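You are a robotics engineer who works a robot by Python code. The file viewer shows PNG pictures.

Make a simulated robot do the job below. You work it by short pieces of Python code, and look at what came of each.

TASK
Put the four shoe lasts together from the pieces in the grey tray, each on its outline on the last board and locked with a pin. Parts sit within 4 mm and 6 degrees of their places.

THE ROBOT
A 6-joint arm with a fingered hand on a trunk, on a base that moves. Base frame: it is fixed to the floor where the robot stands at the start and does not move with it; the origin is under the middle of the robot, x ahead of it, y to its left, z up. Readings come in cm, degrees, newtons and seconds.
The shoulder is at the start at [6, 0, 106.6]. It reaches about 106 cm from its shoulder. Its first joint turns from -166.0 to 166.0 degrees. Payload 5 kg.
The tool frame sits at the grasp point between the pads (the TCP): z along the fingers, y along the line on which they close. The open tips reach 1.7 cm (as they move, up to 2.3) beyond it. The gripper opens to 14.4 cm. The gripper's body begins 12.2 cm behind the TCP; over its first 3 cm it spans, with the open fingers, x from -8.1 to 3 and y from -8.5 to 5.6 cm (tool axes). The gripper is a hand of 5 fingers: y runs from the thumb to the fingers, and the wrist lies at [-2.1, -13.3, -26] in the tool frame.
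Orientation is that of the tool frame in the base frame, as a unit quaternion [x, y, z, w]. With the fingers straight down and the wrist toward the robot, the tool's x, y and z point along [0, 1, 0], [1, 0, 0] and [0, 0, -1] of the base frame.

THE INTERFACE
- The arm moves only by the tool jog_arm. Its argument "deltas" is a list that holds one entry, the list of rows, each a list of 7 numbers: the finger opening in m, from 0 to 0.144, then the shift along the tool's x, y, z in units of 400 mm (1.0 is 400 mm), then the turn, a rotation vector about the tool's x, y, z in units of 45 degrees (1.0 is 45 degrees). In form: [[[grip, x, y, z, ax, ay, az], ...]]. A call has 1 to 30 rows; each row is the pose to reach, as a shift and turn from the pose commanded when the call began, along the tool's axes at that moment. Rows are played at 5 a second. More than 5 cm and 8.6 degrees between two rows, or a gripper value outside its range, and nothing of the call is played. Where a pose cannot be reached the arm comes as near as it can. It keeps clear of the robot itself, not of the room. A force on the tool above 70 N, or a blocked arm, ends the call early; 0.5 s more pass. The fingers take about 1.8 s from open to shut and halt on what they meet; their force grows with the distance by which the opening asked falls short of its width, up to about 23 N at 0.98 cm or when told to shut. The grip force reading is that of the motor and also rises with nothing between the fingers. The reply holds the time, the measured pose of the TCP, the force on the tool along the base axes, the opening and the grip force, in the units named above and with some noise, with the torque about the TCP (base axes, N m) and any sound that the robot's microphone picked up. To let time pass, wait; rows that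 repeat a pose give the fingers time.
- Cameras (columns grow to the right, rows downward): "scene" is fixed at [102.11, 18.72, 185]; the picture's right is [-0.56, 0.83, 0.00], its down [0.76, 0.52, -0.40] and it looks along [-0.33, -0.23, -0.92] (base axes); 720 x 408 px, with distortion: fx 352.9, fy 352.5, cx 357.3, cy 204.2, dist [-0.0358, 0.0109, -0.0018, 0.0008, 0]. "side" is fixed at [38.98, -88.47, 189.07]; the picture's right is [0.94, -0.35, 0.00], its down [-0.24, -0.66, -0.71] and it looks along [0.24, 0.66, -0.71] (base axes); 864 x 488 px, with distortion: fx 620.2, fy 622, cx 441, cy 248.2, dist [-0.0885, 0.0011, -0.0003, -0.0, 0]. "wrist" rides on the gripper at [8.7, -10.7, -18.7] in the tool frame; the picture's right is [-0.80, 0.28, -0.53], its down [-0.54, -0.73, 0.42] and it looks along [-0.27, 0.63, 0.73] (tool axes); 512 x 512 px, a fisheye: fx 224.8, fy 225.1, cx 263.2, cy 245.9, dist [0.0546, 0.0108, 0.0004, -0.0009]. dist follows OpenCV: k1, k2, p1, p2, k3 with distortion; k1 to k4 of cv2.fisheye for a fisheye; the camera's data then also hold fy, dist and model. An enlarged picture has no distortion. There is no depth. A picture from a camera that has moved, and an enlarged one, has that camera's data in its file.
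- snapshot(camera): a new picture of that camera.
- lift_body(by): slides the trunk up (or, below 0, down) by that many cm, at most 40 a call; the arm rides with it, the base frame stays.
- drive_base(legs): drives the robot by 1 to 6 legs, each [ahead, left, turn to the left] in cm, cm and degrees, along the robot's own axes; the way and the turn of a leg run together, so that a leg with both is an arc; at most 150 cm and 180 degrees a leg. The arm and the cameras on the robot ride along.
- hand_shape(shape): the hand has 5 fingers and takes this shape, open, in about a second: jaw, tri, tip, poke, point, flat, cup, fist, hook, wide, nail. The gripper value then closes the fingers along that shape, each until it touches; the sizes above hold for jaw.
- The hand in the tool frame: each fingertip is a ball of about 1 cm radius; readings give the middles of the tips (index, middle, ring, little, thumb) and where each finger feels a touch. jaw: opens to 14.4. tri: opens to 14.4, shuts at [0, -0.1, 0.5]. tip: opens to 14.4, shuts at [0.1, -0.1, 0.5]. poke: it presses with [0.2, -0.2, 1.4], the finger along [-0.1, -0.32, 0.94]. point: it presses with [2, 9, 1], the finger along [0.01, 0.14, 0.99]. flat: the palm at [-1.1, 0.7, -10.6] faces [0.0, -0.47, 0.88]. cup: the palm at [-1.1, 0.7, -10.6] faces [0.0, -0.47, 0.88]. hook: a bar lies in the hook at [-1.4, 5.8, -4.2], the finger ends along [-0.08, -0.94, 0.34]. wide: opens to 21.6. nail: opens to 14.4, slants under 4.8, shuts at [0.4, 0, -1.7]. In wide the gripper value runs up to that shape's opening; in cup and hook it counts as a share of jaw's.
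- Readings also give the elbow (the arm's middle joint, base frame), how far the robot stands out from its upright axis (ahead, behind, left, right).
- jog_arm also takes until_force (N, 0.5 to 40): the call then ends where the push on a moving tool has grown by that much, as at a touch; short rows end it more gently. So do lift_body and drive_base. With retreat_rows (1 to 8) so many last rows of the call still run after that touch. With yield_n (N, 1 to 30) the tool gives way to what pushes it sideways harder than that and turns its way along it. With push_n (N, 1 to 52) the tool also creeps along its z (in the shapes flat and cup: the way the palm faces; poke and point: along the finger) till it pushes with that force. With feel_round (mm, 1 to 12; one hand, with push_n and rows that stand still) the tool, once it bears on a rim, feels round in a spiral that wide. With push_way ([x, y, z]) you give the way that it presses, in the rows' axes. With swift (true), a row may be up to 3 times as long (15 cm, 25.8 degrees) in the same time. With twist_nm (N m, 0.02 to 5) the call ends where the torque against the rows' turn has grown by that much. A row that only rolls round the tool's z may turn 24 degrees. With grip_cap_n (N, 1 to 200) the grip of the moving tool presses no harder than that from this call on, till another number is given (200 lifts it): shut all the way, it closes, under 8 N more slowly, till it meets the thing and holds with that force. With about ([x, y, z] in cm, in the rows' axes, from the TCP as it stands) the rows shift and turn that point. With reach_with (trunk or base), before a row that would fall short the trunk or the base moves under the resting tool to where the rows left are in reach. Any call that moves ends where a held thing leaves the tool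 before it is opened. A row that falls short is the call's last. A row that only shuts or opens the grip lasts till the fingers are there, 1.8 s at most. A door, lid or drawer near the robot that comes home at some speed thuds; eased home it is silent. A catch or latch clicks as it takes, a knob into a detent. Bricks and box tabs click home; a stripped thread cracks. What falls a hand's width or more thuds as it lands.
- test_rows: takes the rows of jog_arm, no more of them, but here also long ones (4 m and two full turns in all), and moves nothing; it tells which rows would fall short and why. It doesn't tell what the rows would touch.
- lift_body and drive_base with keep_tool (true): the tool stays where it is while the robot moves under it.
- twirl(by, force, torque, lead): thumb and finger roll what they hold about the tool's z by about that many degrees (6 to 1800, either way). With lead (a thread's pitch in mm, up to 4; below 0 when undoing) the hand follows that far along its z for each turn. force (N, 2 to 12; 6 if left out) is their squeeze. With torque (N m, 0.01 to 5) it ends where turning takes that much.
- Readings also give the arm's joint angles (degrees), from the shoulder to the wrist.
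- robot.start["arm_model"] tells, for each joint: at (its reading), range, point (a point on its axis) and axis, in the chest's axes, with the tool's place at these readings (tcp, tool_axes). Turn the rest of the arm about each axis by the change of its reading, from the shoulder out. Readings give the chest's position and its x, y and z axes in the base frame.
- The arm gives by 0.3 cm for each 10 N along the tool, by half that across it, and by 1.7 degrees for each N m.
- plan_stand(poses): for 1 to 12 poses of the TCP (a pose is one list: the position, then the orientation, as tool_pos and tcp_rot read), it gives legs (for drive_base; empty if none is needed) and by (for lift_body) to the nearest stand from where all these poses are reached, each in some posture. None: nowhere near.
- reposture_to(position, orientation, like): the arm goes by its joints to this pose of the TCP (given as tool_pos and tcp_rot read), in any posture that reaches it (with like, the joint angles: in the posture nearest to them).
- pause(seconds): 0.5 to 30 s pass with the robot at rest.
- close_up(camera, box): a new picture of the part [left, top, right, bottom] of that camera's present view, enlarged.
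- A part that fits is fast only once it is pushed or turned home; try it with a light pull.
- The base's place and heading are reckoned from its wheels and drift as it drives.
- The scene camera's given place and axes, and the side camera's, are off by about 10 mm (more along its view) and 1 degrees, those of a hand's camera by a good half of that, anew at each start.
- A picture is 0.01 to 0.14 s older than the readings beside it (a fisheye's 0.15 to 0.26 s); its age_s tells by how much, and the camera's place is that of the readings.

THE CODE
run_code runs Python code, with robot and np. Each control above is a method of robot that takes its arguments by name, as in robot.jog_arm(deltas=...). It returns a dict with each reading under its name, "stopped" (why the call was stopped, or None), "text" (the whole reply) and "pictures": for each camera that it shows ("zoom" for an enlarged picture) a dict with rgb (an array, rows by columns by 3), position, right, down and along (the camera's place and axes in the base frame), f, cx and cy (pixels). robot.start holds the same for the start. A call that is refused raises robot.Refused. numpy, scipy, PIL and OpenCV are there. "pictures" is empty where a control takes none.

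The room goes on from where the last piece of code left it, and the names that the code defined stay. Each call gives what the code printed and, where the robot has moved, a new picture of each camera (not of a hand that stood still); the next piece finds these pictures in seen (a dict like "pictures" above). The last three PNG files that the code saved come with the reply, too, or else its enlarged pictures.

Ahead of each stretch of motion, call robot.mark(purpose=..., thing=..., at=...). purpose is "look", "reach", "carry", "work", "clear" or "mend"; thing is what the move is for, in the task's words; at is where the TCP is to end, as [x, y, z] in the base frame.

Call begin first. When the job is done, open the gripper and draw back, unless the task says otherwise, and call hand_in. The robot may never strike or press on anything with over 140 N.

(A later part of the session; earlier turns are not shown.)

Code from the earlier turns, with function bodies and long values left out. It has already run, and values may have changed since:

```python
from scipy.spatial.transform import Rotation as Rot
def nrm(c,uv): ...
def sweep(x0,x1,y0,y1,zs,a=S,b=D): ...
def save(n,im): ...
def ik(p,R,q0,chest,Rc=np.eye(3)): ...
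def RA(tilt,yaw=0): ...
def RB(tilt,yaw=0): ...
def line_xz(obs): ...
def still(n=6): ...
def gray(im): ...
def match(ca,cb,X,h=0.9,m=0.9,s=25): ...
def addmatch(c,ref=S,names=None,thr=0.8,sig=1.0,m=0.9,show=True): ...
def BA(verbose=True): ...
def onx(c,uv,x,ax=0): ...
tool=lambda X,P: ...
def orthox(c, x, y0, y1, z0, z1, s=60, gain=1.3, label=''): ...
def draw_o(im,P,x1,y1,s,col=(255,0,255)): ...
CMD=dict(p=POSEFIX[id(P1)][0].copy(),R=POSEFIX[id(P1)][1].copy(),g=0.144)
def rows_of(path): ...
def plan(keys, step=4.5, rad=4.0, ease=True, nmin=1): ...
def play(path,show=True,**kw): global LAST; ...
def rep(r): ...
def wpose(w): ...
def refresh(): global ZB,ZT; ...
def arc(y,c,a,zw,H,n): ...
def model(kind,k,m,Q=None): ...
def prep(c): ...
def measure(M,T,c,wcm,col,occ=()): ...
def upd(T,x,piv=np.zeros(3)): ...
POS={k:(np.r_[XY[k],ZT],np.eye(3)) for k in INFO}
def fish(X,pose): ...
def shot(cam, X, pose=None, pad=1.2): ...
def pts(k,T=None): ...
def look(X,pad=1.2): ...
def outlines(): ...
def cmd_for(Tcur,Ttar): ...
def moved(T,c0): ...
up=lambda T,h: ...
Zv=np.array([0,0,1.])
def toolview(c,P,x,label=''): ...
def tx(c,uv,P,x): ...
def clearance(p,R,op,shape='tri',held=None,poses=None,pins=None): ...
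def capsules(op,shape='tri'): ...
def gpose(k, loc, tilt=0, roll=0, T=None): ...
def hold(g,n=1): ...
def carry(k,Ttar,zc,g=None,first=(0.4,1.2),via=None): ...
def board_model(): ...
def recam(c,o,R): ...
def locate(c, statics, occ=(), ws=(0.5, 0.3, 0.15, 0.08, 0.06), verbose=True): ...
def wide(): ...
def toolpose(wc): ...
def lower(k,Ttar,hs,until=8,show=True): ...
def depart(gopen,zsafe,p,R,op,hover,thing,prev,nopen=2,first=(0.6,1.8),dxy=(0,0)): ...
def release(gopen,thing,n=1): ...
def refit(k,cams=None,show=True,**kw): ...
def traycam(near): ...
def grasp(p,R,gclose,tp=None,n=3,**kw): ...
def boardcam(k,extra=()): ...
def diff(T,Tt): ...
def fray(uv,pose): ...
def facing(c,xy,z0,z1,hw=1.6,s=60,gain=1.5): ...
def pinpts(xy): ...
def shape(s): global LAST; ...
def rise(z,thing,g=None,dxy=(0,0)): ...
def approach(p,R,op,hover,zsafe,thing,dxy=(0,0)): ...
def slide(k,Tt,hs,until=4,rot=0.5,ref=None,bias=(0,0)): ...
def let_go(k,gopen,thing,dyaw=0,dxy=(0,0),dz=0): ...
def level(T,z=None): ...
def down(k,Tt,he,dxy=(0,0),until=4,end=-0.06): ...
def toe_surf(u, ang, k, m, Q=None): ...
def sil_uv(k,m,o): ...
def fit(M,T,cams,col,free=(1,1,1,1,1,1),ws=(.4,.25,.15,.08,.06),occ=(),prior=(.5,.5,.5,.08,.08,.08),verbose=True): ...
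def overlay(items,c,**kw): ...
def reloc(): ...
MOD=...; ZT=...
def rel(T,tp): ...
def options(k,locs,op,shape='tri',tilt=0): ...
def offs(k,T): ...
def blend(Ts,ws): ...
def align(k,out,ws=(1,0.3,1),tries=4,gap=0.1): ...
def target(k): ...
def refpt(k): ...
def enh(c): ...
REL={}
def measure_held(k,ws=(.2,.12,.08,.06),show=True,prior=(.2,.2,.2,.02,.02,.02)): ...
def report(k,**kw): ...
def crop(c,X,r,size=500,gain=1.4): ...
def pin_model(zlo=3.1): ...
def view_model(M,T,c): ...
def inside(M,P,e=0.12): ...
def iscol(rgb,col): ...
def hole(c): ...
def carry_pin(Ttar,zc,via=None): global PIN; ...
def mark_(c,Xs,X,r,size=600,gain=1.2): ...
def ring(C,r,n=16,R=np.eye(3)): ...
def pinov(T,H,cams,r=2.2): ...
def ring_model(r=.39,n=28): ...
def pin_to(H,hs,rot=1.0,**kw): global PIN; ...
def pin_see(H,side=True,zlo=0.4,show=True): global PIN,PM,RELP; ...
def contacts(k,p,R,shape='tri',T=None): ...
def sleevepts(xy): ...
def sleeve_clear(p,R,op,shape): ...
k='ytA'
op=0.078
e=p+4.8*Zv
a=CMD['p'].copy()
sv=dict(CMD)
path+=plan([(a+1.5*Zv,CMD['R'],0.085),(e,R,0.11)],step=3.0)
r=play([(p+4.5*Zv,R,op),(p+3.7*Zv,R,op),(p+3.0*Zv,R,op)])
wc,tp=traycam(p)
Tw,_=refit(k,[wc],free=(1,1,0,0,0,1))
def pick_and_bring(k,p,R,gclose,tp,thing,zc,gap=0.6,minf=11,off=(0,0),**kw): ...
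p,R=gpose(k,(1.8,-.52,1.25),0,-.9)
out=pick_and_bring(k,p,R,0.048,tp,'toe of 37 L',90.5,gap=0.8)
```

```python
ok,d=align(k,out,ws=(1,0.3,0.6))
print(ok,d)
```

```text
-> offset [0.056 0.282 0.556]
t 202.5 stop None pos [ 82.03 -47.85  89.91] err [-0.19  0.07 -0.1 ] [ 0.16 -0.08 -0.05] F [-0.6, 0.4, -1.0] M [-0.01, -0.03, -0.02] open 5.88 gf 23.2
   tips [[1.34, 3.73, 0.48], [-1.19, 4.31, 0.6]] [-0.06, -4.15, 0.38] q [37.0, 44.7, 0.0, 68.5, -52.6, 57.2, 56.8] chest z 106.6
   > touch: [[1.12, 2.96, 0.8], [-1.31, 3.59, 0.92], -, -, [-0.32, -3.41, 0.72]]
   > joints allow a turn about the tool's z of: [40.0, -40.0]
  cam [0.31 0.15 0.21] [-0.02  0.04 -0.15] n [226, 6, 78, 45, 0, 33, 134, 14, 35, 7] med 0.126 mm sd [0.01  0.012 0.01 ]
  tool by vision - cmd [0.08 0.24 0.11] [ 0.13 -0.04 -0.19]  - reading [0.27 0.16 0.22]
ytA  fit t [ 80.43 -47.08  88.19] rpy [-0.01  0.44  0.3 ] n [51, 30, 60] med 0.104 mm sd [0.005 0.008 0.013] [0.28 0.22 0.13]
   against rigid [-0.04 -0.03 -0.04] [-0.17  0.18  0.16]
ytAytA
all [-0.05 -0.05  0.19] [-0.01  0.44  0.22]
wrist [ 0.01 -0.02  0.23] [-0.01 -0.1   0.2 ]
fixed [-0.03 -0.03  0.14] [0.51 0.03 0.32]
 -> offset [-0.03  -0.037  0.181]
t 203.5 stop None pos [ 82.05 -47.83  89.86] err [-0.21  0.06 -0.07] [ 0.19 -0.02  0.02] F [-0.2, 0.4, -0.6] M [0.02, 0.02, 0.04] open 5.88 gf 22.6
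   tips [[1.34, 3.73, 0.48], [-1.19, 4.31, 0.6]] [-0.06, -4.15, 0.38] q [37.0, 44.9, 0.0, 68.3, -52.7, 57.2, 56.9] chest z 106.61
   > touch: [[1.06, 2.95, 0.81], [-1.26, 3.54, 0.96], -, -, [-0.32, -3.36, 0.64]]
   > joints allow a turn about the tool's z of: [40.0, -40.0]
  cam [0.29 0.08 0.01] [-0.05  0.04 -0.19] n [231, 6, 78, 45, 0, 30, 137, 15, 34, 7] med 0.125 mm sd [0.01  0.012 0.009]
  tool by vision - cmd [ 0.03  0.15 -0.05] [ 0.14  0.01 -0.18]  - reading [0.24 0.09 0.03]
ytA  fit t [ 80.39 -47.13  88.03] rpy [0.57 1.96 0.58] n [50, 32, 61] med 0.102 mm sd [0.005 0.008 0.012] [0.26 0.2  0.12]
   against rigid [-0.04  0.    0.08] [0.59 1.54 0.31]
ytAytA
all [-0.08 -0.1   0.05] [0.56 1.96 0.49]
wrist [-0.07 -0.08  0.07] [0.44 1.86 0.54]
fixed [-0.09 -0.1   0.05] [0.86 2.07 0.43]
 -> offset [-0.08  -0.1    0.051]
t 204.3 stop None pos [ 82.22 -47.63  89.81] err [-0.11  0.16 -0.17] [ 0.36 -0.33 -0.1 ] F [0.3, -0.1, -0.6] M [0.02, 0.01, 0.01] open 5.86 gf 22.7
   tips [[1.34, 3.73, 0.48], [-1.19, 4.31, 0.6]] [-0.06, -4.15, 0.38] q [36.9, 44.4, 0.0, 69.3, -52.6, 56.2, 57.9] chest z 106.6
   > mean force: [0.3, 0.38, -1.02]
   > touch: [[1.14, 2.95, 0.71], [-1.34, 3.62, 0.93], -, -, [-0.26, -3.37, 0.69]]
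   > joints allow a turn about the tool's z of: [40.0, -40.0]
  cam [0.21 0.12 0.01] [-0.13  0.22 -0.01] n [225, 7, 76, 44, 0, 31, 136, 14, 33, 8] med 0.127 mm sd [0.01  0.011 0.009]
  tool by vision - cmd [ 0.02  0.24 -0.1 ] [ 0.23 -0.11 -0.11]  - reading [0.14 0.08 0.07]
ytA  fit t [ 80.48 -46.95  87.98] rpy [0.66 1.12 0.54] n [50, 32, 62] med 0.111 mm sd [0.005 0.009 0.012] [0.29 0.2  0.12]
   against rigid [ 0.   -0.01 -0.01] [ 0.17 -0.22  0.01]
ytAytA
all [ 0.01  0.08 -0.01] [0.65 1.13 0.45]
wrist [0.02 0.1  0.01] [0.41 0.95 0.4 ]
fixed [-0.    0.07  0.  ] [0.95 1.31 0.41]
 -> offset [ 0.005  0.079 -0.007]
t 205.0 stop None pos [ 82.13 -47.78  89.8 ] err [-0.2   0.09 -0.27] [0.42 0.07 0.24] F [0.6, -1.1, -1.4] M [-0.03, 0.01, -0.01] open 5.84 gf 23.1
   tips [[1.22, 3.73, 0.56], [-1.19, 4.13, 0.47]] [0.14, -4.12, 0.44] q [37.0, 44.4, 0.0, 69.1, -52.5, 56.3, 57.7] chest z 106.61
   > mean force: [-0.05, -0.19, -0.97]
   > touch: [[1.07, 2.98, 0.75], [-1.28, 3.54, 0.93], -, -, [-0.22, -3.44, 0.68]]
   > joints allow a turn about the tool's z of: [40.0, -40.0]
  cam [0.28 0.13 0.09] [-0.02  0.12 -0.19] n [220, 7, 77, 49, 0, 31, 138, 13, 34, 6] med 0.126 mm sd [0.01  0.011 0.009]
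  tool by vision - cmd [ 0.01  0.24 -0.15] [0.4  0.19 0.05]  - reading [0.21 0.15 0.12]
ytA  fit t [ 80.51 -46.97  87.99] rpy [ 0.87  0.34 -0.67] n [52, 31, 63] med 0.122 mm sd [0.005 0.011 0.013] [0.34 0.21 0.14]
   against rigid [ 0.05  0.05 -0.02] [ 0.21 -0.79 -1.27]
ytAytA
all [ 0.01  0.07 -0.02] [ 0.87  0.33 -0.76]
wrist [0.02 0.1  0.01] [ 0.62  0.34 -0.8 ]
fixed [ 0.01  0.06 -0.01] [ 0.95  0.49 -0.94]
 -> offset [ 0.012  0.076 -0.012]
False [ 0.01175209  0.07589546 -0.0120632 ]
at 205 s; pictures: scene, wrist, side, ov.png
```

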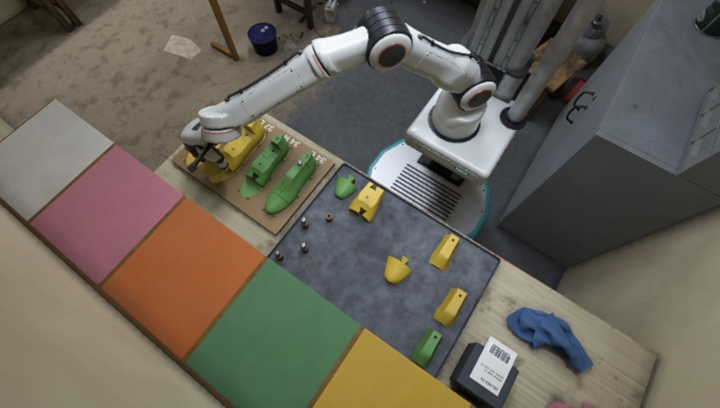

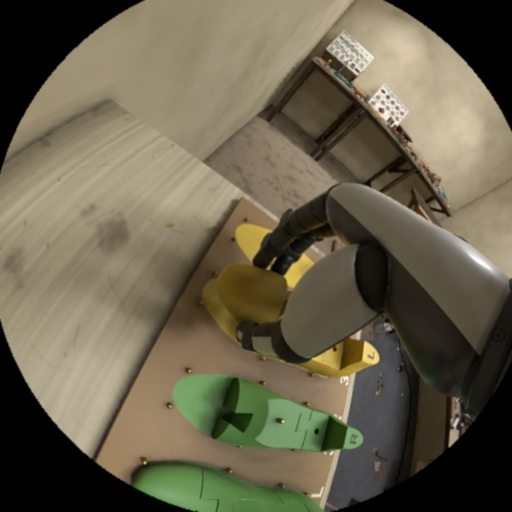

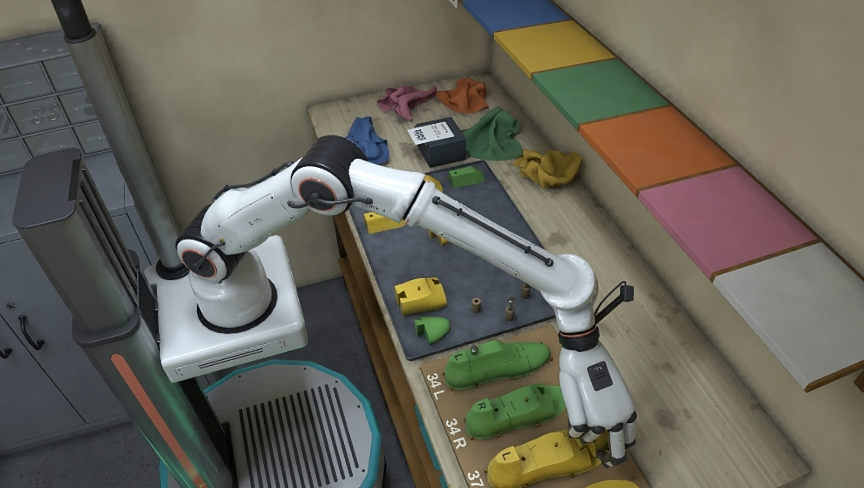

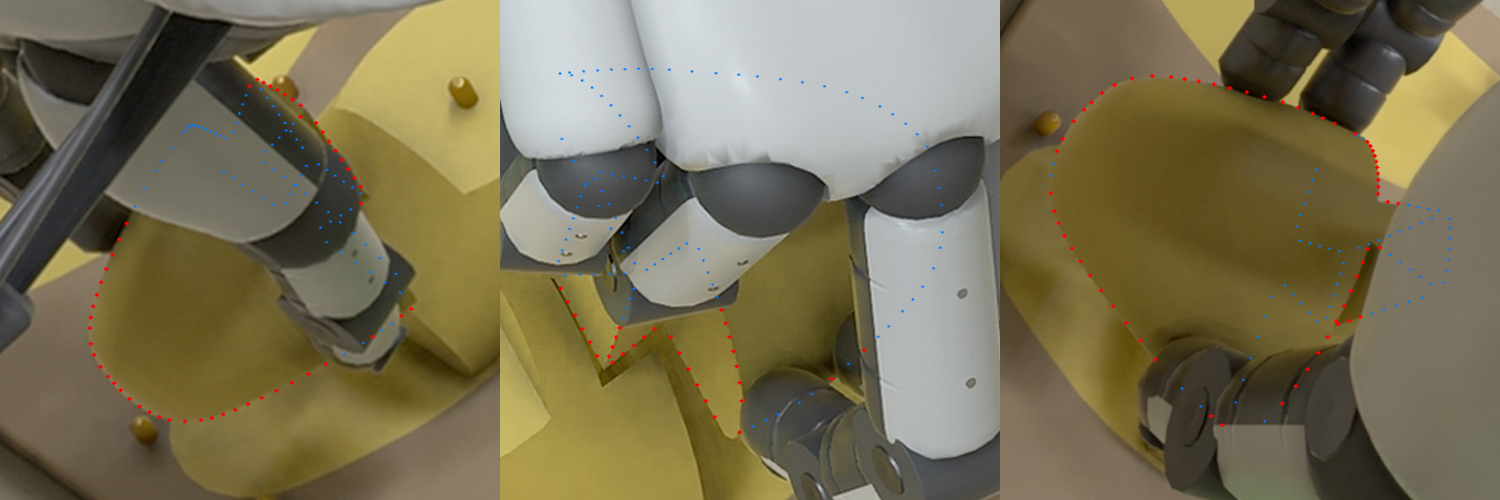

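```python
Tt,he=target(k)
r=slide(k,Tt,[he-0.05,he-0.12,he-0.12],until=None,rot=0.5,ref=refpt(k),bias=(0.01,0.015))
out=report(k); POS[k]=blend(out,(1,.3,.6)); d=offs(k,POS[k]); print(d)
X=Tt[0]+[-0.8,0,he]; c=shot('side',[X],pad=2.5)
save('z',mark_(c,[],X,2.2,size=700))
```

```text
t 206.0 stop None pos [ 82.09 -47.83  89.77] err [-0.23  0.06 -0.2 ] [ 0.4  -0.08 -0.29] F [-0.1, -0.2, 0.2] M [-0.01, -0.01, 0.03] open 5.84 gf 22.4
   tips [[1.22, 3.73, 0.56], [-1.19, 4.13, 0.47]] [0.14, -4.12, 0.44] q [37.0, 44.0, 0.0, 70.1, -53.2, 55.2, 59.2] chest z 106.61
   > touch: [[1.2, 2.98, 0.87], [-1.33, 3.58, 0.89], -, -, [-0.17, -3.33, 0.7]]
   > joints allow a turn about the tool's z of: [40.0, -30.0]
  cam [0.36 0.16 0.07] [-0.12  0.09 -0.04] n [231, 6, 77, 49, 0, 26, 136, 18, 29, 8] med 0.136 mm sd [0.01  0.012 0.01 ]
  tool by vision - cmd [ 0.09  0.19 -0.1 ] [ 0.27  0.   -0.33]  - reading [0.32 0.12 0.1 ]
ytA  fit t [ 80.55 -47.05  87.91] rpy [ 0.45  0.33 -1.07] n [48, 33, 61] med 0.157 mm sd [0.007 0.011 0.016] [0.32 0.25 0.15]
   against rigid [-0.05  0.02 -0.02] [ 0.15  0.38 -0.43]
ytAytA
all [ 0.05  0.   -0.1 ] [ 0.46  0.33 -1.16]
wrist [ 0.11  0.   -0.06] [ 0.13 -0.05 -0.75]
fixed [ 0.02 -0.   -0.06] [ 0.52  0.13 -0.78]
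[ 0.04787222  0.00017585 -0.0778982 ]
at 206 s; pictures: scene, wrist, side, ov.png, z.png
```

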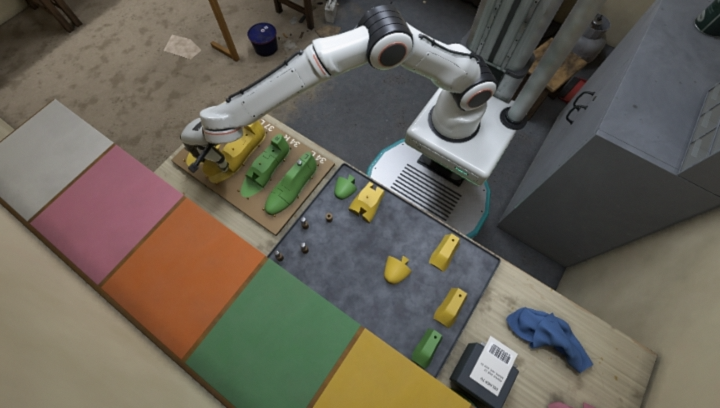

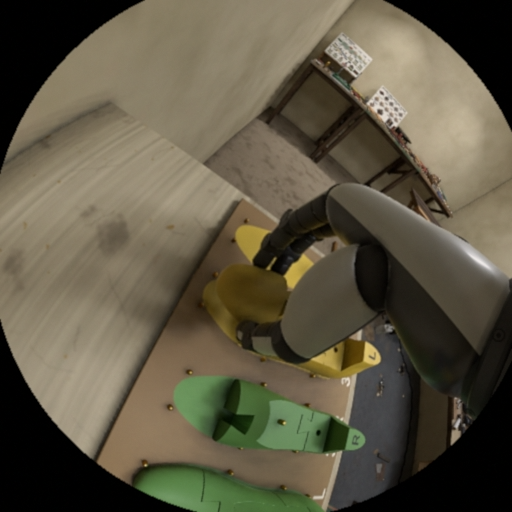

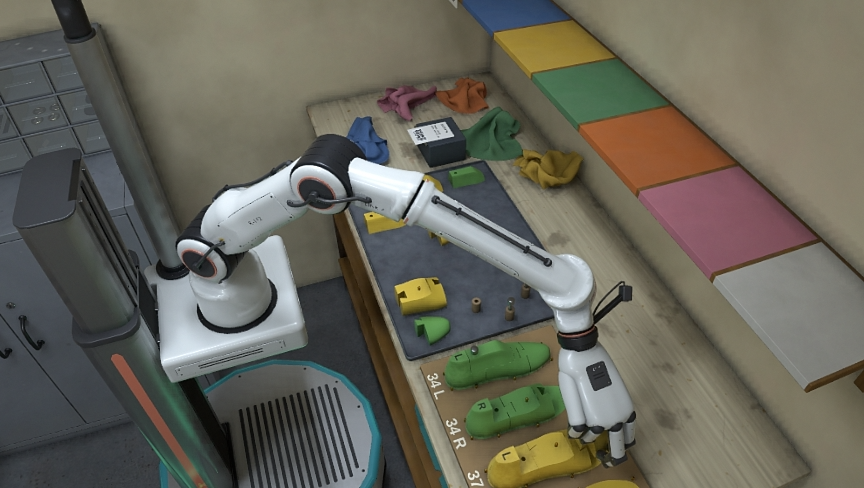

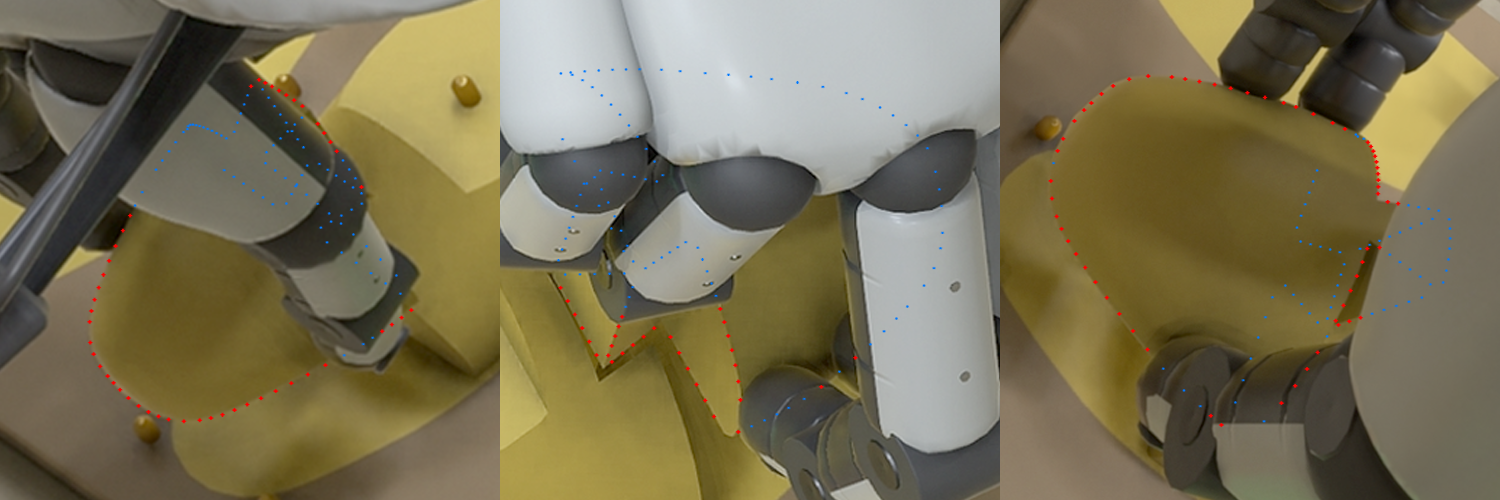

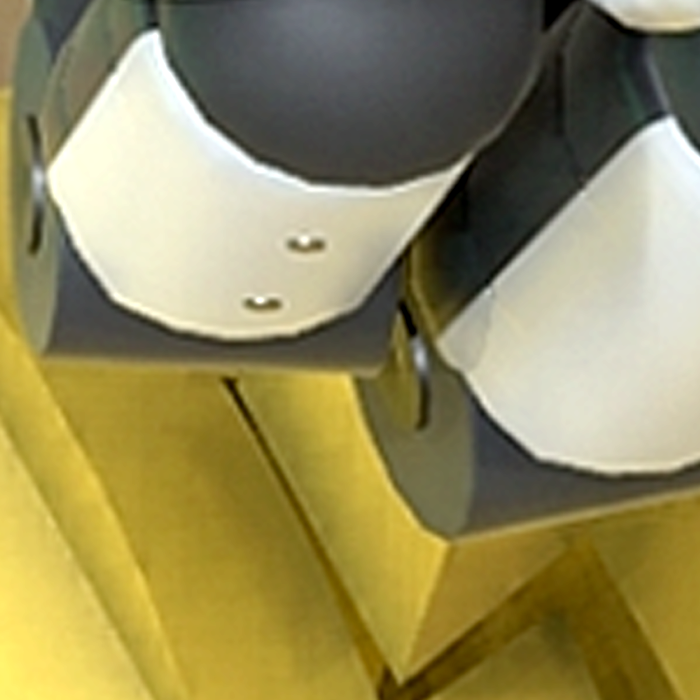

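```python
def down2(k,Tt,he,dxy=(0,0),rot=0.7,until=4,end=-0.06):
    T=POS[k]; f=refpt(k); dR=Rot.from_rotvec(rot*Rot.from_matrix(Tt[1]@T[1].T).as_rotvec()).as_matrix(); Rn=dR@T[1]
    a=T[0]+T[1]@f; h0=a[2]-Tt[0][2]-f[2]; Tn=(np.r_[a[:2]+dxy,Tt[0][2]+f[2]]-Rn@f,Rn)
    hs=[h for h in [he+0.05,he-0.15,he-0.4,he-0.8] if h<h0-0.03]+list(np.arange(he-1.3,0.75,-0.5))+[0.55,0.25,0.05,end,end]
    return lower(k,Tn,hs,until=until)
robot.mark(purpose='carry',thing='toe of 37 L',at=cmd_for(POS[k],Tt)[0].tolist())
r=down2(k,Tt,he,(-0.025,0))
out=report(k); print(diff(out[0],Tt))
```

```text
t 208.7 stop None pos [ 82.12 -47.67  85.49] err [-0.17  0.18 -0.08] [ 0.35 -0.17  0.06] F [0.0, 0.7, 1.7] M [0.06, 0.02, -0.01] open 5.86 gf 22.4
   tips [[1.22, 3.73, 0.56], [-1.19, 4.13, 0.47]] [0.14, -4.12, 0.44] q [37.0, 46.5, 0.0, 72.5, -54.8, 49.7, 64.5] chest z 106.61
   > touch: [[1.18, 3.02, 0.81], [-1.49, 3.54, 0.82], -, -, [-0.22, -3.4, 0.68]]
   > joints allow a turn about the tool's z of: [40.0, -30.0]
  cam [0.26 0.04 0.03] [-0.09  0.08 -0.08] n [191, 6, 73, 66, 0, 5, 136, 53, 10, 0] med 0.137 mm sd [0.008 0.01  0.01 ]
  tool by vision - cmd [ 0.05  0.19 -0.02] [ 0.26 -0.09 -0.03]  - reading [0.22 0.02 0.06]
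ytA  fit t [ 80.51 -47.05  83.58] rpy [-0.31 -0.19  0.24] n [40, 7, 63] med 0.104 mm sd [0.011 0.027 0.036] [0.53 0.34 0.27]
   against rigid [0.04 0.   0.01] [-0.45 -0.28  0.33]
ytAytA
all [ 0.03 -0.01 -4.42] [-0.31 -0.19  0.15]
wrist [ 0.03 -0.02 -4.43] [-0.65 -0.24  0.32]
fixed [ 0.03 -0.04 -4.47] [0.88 0.05 0.19]
(array([ 0.03, -0.01,  0.  ]), array([-0.31, -0.19,  0.15]))
at 209 s; pictures: scene, wrist, side, ov.png
```

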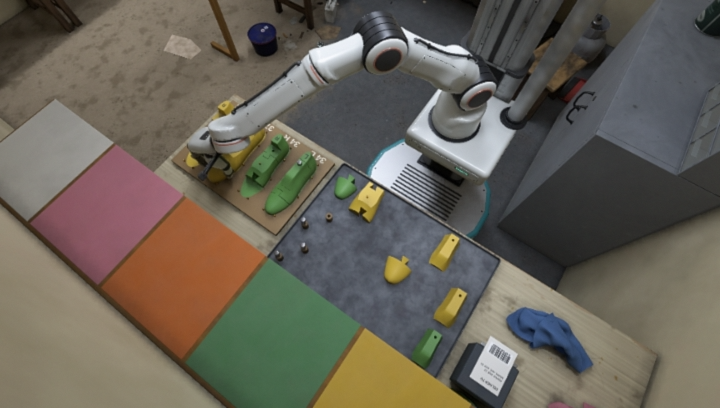

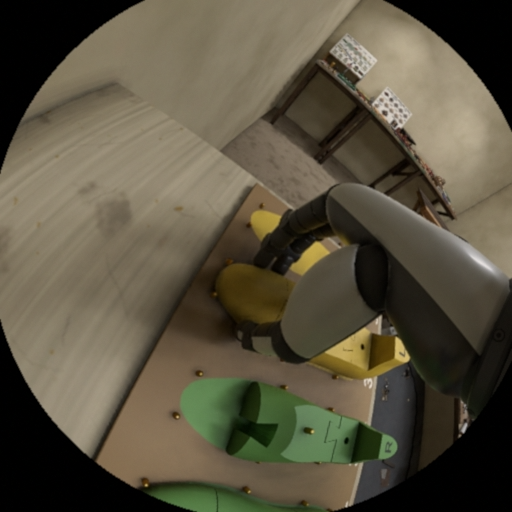

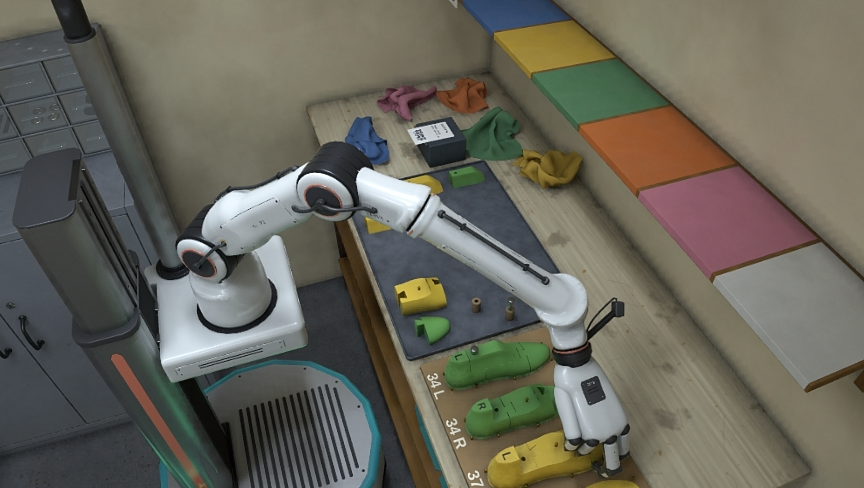

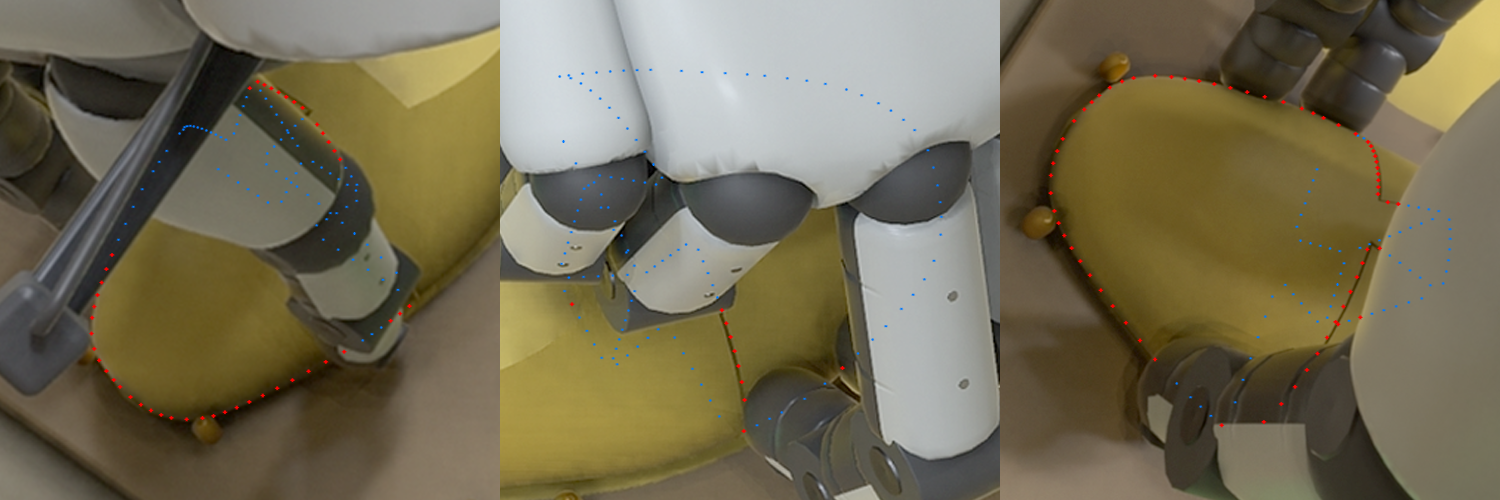

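```python
POS[k]=(np.r_[out[0][0][:2],Tt[0][2]],Tt[1])
k='ymA'
options(k,[((4.9,-.15,2.2),5),((4.9,-.15,2.0),4),((4.9,-.15,2.4),5),((4.5,-.15,2.2),5),((4.9,0,2.2),3)],7.6)
for loc,ro in [((4.9,-.15,2.2),5),((4.9,-.15,2.0),4)]:
    contacts(k,*gpose(k,loc,0,ro))
print('left'); contacts('ymB',*gpose('ymB',(4.9,-.15,2.1),0,4.5))
print(target(k))
```

```text
(4.9, -0.15, 2.2) 5 tray {'gtA': (0.31, 'middle')} board {}
(4.9, -0.15, 2.0) 4 tray {'gtA': (0.11, 'middle')} board {}
(4.9, -0.15, 2.4) 5 tray {'gtA': (0.44, 'middle')} board {}
(4.5, -0.15, 2.2) 5 tray {'gtA': (0.26, 'middle')} board {}
(4.9, 0, 2.2) 3 tray {'gtA': (0.08, 'middle')} board {}
    index t 4.36 at [ 6.18 -3.43  2.35] normal [ 0.02 -0.96  0.29] angle to opposite 15
    middle t 4.24 at [ 3.7  -3.29  2.41] normal [-0.1  -0.99  0.13] angle to opposite 6
    thumb t 4.52 at [5.08 3.83 1.84] normal [-0.21  0.97  0.08] angle to opposite 16
    index t 4.42 at [ 6.21 -3.48  2.13] normal [-0.01 -0.97  0.23] angle to opposite 14
    middle t 4.26 at [ 3.7  -3.31  2.17] normal [-0.1  -0.99  0.1 ] angle to opposite 5
    thumb t 4.52 at [5.09 3.84 1.73] normal [-0.22  0.97  0.07] angle to opposite 15
left
    index t 4.58 at [ 6.28 -3.95  2.25] normal [-0.1  -0.96  0.26] angle to opposite 19
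    middle t 4.16 at [ 3.78 -3.52  2.29] normal [-0.21 -0.97  0.11] angle to opposite 3
    thumb t 4.48 at [4.99 3.48 1.79] normal [-0.1   0.99  0.07] angle to opposite 9
((array([ 70.60053973, -58.38452492,  83.58      ]), array([[ 0.99999931,  0.00117337,  0.        ],
       [-0.00117337,  0.99999931,  0.        ],
       [ 0.        ,  0.        ,  1.        ]])), np.float64(4.387895243793935))
at 209 s; pictures: none, as the robot has not moved
```

```python
loc=(5.1,-.2,2.3); p,R=gpose(k,loc,0,5); op=0.076
r=release(0.074,'toe of 37 L')
r=depart(0.074,95.6,p,R,op,4.0,'middle of 37 R','toe of 37 L',nopen=0)
j='ytA'; POS[j],cs=refit(j,free=(1,1,1,0,0,1)); print(diff(POS[j],target(j)[0]))
j='ymB'; T_,cs=refit(j,free=(1,1,1,0,0,1)); print(diff(T_,POS[j]))
wc,tp=traycam(p); Tw,_=refit(k,[wc],free=(1,1,0,0,0,1)); print(diff(Tw,POS[k]))
save('ov',np.hstack([overlay([(MOD[k],Tw,k[0])],wc,size=600,pad=120)]+[overlay([(MOD[j],POS[j],j[0]) for j in ('ymB','ytA')],c,size=600,pad=30) for c in [shot('scene',np.vstack([pts('ymB'),pts('ytA')])),shot('side',np.vstack([pts('ymB'),pts('ytA')]))]]))
```

```text
t 214.9 stop None pos [64.55 -2.48 89.42] err [-0.25  0.11  0.01] [ 0.3  -0.14 -0.16] F [0.2, 0.0, -0.7] M [0.02, 0.03, 0.0] open 7.56 gf 0.1
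   tips [[1.18, 4.75, 0.63], [-1.21, 4.82, 0.59]] [-0.04, -4.88, 0.35] q [-11.6, 3.7, 0.0, 133.3, -67.7, 74.1, 110.9] chest z 106.59
   > joints allow a turn about the tool's z of: [130.0, -30.0]
ytA  fit t [ 80.51 -47.08  83.56] rpy [0.   0.   0.34] n [80, 82] med 0.072 mm sd [0.004 0.005 0.007] [0.   0.   0.09]
(array([ 0.03, -0.04, -0.02]), array([0.  , 0.  , 0.25]))
ymB  fit m [ 70.44 -47.03  83.59] rpy [ 0.    0.   -0.31] n [110, 113] med 0.137 mm sd [0.004 0.004 0.006] [0.   0.   0.08]
(array([-0.  ,  0.02,  0.01]), array([ 0.  ,  0.  , -0.39]))
  cam [ 0.17 -0.08  0.03] [-0.05 -0.08  0.01] n [27, 20, 124, 20, 55, 59] med 0.07 mm sd [0.021 0.01  0.01 ]
  tool by vision - cmd [-0.04  0.01  0.04] [ 0.25 -0.22 -0.15]  - reading [ 0.2  -0.1   0.02]
ymA  fit m [59.7  -2.81 82.66] rpy [ 0.    0.   -0.22] n [126] med 0.072 mm sd [0.004 0.005 0.   ] [0.   0.   0.06]
(array([ 0., -0.,  0.]), array([0.  , 0.  , 0.07]))
at 215 s; pictures: scene, wrist, side, ov.png
```

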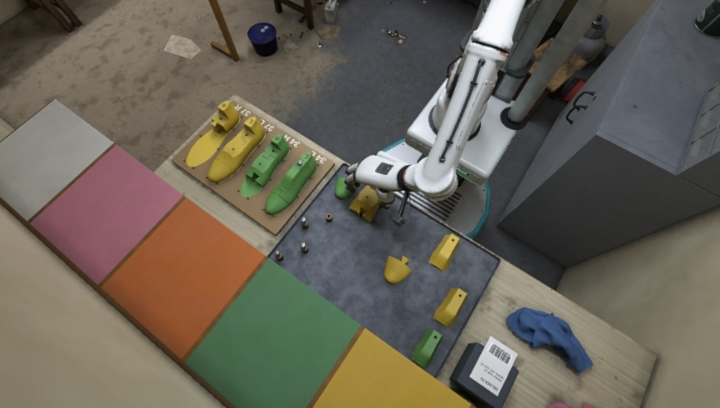

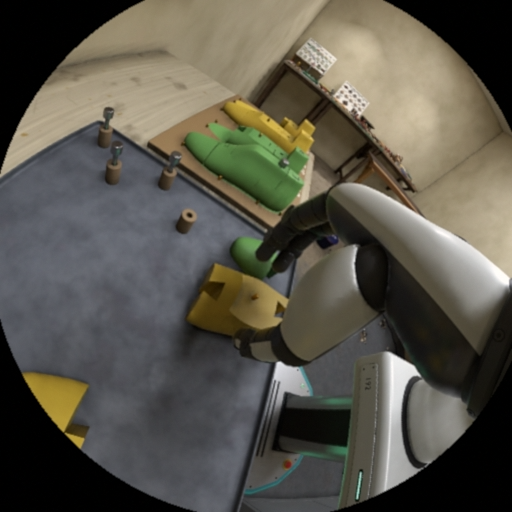

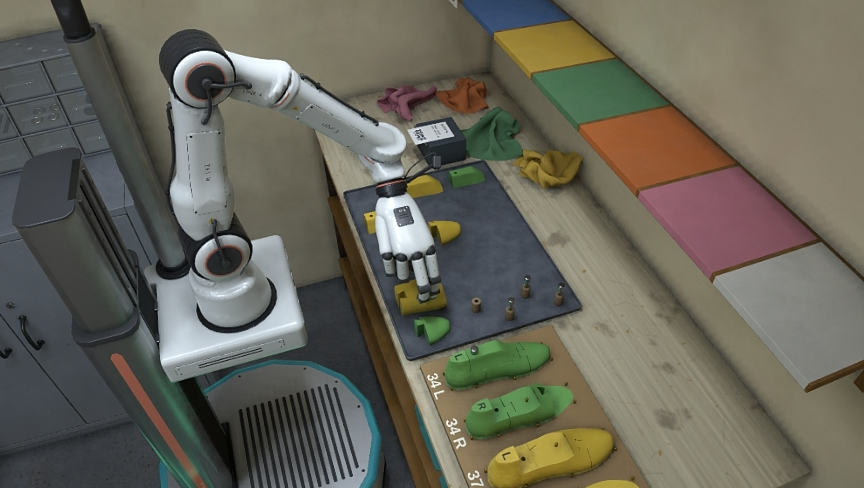

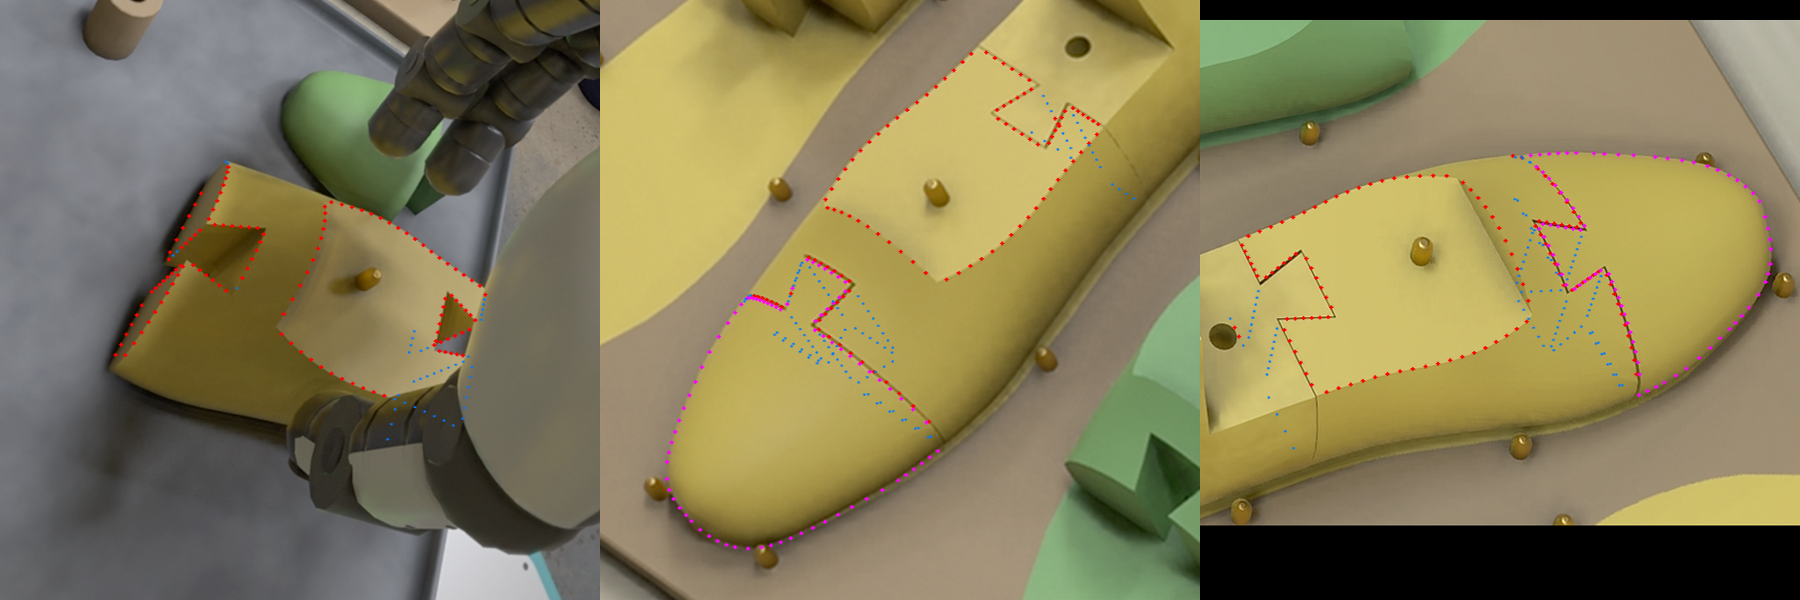

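```python
POS[k]=Tw; p,R=gpose(k,loc,0,5)
out=pick_and_bring(k,p,R,0.054,tp,'middle of 37 R',93.5,gap=0.85,off=(0.0,-0.15))
```

```text
t 217.3 stop None pos [64.93 -2.57 85.52] err [0.13 0.02 0.11] [ 0.3  -0.14 -0.23] F [0.6, -0.2, 0.3] M [0.04, 0.0, -0.02] open 6.5 gf 22.5
   tips [[1.16, 4.42, 0.6], [-1.32, 4.34, 0.58]] [-0.02, -4.37, 0.47] q [-11.6, 9.2, 0.0, 134.2, -68.6, 68.9, 118.1] chest z 106.59
   > mean force: [0.02, -0.07, 0.19]
   > touch: [[1.31, 3.75, 0.69], [-1.22, 3.53, 0.74], -, -, [0.15, -3.62, 0.63]]
   > joints allow a turn about the tool's z of: [130.0, -30.0]
  cam [-0.06 -0.03 -0.08] [0.03 0.01 0.02] n [27, 2, 97, 5, 41, 49] med 0.07 mm sd [0.021 0.009 0.011]
  tool by vision - cmd [ 0.08 -0.    0.03] [ 0.33 -0.12 -0.21]  - reading [-0.06 -0.03 -0.08]
ymA  fit m [59.71 -2.74 82.73] rpy [ 0.    0.05 -0.4 ] n [97] med 0.044 mm sd [0.015 0.043 0.055] [0.28 0.14 0.12]
t 222.2 stop None pos [ 75.38 -58.33  91.28] err [-0.3   0.03 -0.22] [ 0.42 -0.05  0.13] F [-0.2, 0.3, -1.7] M [-0.02, 0.0, 0.02] open 6.44 gf 22.9
   tips [[1.28, 4.36, 0.56], [-1.14, 4.3, 0.51]] [-0.02, -4.37, 0.47] q [45.6, 45.6, 0.0, 67.2, -55.6, 50.0, 56.6] chest z 106.64
   > touch: [[1.21, 3.73, 0.73], [-1.2, 3.62, 0.68], -, -, [0.16, -3.63, 0.66]]
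   > joints allow a turn about the tool's z of: [40.0, -30.0]
expected [ 70.6  -58.53  88.82]
  cam [ 0.39 -0.05 -0.09] [-0.01  0.05 -0.16] n [193, 0, 6, 75, 2, 0, 44, 113, 0, 42, 0] med 0.109 mm sd [0.009 0.012 0.008]
  tool by vision - cmd [ 0.04  0.   -0.29] [ 0.41 -0.   -0.03]  - reading [ 0.34 -0.03 -0.08]
ymA  fit m [ 70.57 -58.64  88.34] rpy [-0.85  0.31 -0.04] n [105, 0, 95] med 0.154 mm sd [0.011 0.032 0.038] [0.21 0.12 0.11]
   against rigid [ 0.01 -0.09 -0.17] [-0.93  0.19 -0.15]
ymAymA
all [-0.03 -0.25  0.37] [-0.85  0.31  0.03]
wrist [ 0.02 -0.15  0.49] [-0.38  0.44  0.08]
fixed [-0.02 -0.1   0.49] [-0.35  0.36  0.01]
at 222 s; pictures: scene, wrist, side, ov.png
```

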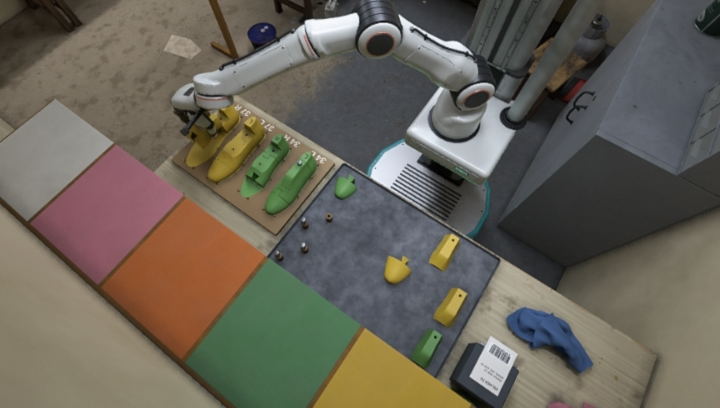

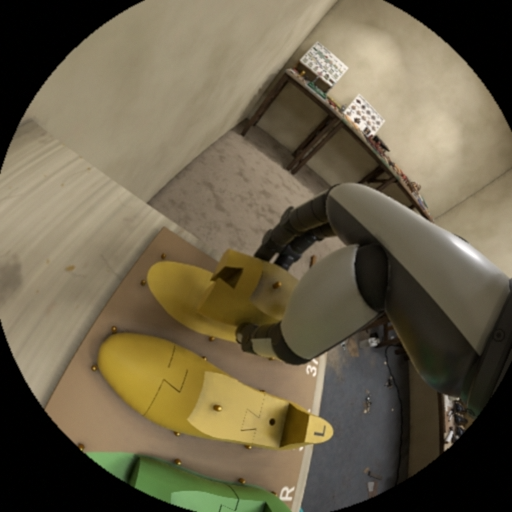

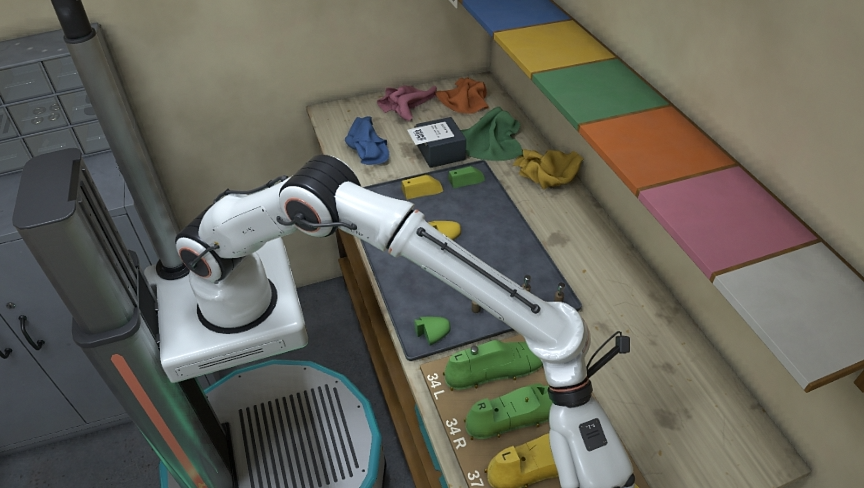

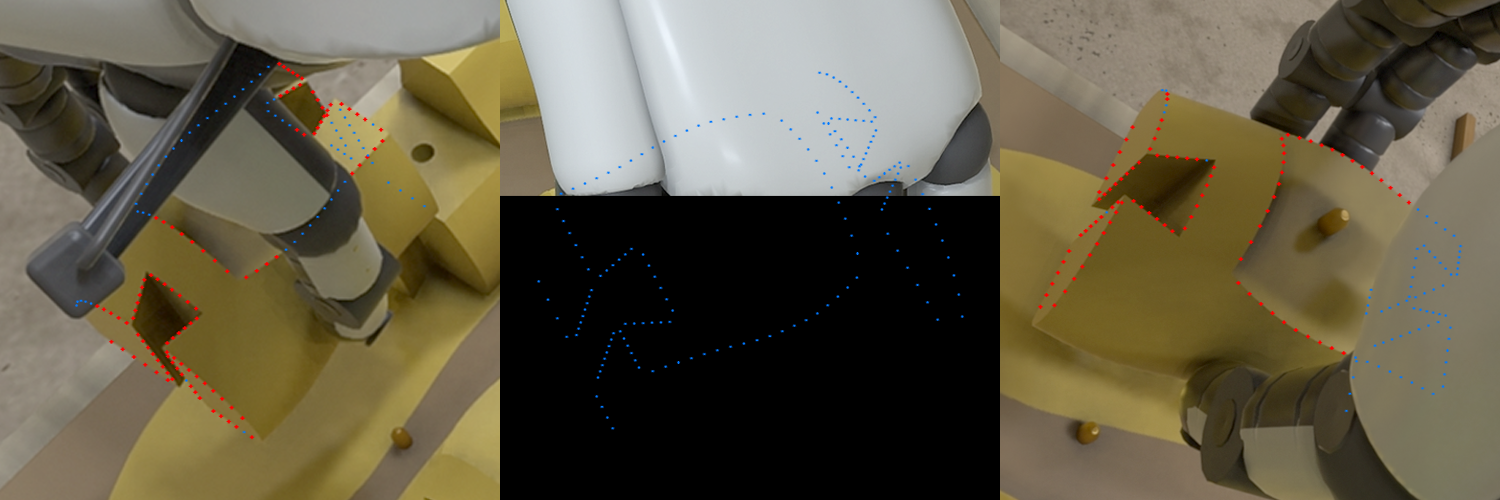

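```python
Tt,he=target(k); POS[k]=blend(out,(1,.8,0)); print(offs(k,POS[k]), refpt(k))
r=slide(k,Tt,[he+0.3,he+0.14,he+0.14],until=None,rot=0.6,ref=refpt(k),bias=(0.01,-0.02))
out=report(k); print(offs(k,blend(out,(1,.8,0))))
X=Tt[0]+[0.5,0,he]; c=shot('scene',[X],pad=5)
j='yhR'; Th_=fit(MOD[j],POS[j],[c],'y',free=(1,1,0,0,0,1),occ=[(MOD[k],out[0])],ws=(.1,.06)); print(diff(Th_,POS[j]))
save('z',overlay([(MOD[j],POS[j],'y'),(MOD[k],out[0],'y')],c,size=900,pad=10))
```

```text
[-0.00917222 -0.20417383  0.42454464] [ 0.8 -0.5  0. ]
t 223.0 stop None pos [ 75.65 -58.04  91.08] err [-0.04  0.16 -0.15] [ 0.38 -0.29  0.06] F [0.7, -1.1, -3.1] M [0.0, 0.03, -0.02] open 6.44 gf 22.7
   tips [[1.28, 4.36, 0.56], [-1.14, 4.3, 0.51]] [-0.02, -4.37, 0.47] q [45.6, 45.6, 0.0, 67.6, -55.1, 49.6, 56.8] chest z 106.64
   > touch: [[1.18, 3.64, 0.73], [-1.18, 3.6, 0.75], -, -, [0.14, -3.56, 0.67]]
   > joints allow a turn about the tool's z of: [40.0, -30.0]
  cam [ 0.17 -0.04 -0.01] [ 0.    0.13 -0.06] n [192, 0, 12, 75, 2, 0, 50, 115, 0, 44, 0] med 0.12 mm sd [0.01  0.012 0.008]
  tool by vision - cmd [ 0.08  0.13 -0.14] [ 0.38 -0.16 -0.  ]  - reading [ 0.12 -0.03  0.01]
ymA  fit m [ 70.66 -58.34  88.22] rpy [-0.53  0.04  0.15] n [104, 0, 97] med 0.105 mm sd [0.013 0.039 0.051] [0.3  0.11 0.1 ]
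   against rigid [ 0.03 -0.    0.03] [-0.03  0.11  0.2 ]
ymAymA
all [0.06 0.05 0.26] [-0.53  0.04  0.22]
wrist [0.08 0.16 0.35] [-0.02  0.07  0.08]
fixed [0.06 0.24 0.23] [0.04 0.   0.05]
[0.06848917 0.10160717 0.29749776]
  fit h [ 68.85 -58.38  83.58] rpy [ 0.    0.   -0.06] n [37] med 0.043 mm sd [0.013 0.009 0.   ] [0.   0.   0.23]
(array([0.  , 0.01, 0.  ]), array([0.  , 0.  , 0.01]))
at 223 s; pictures: scene, wrist, side, ov.png, z.png
```

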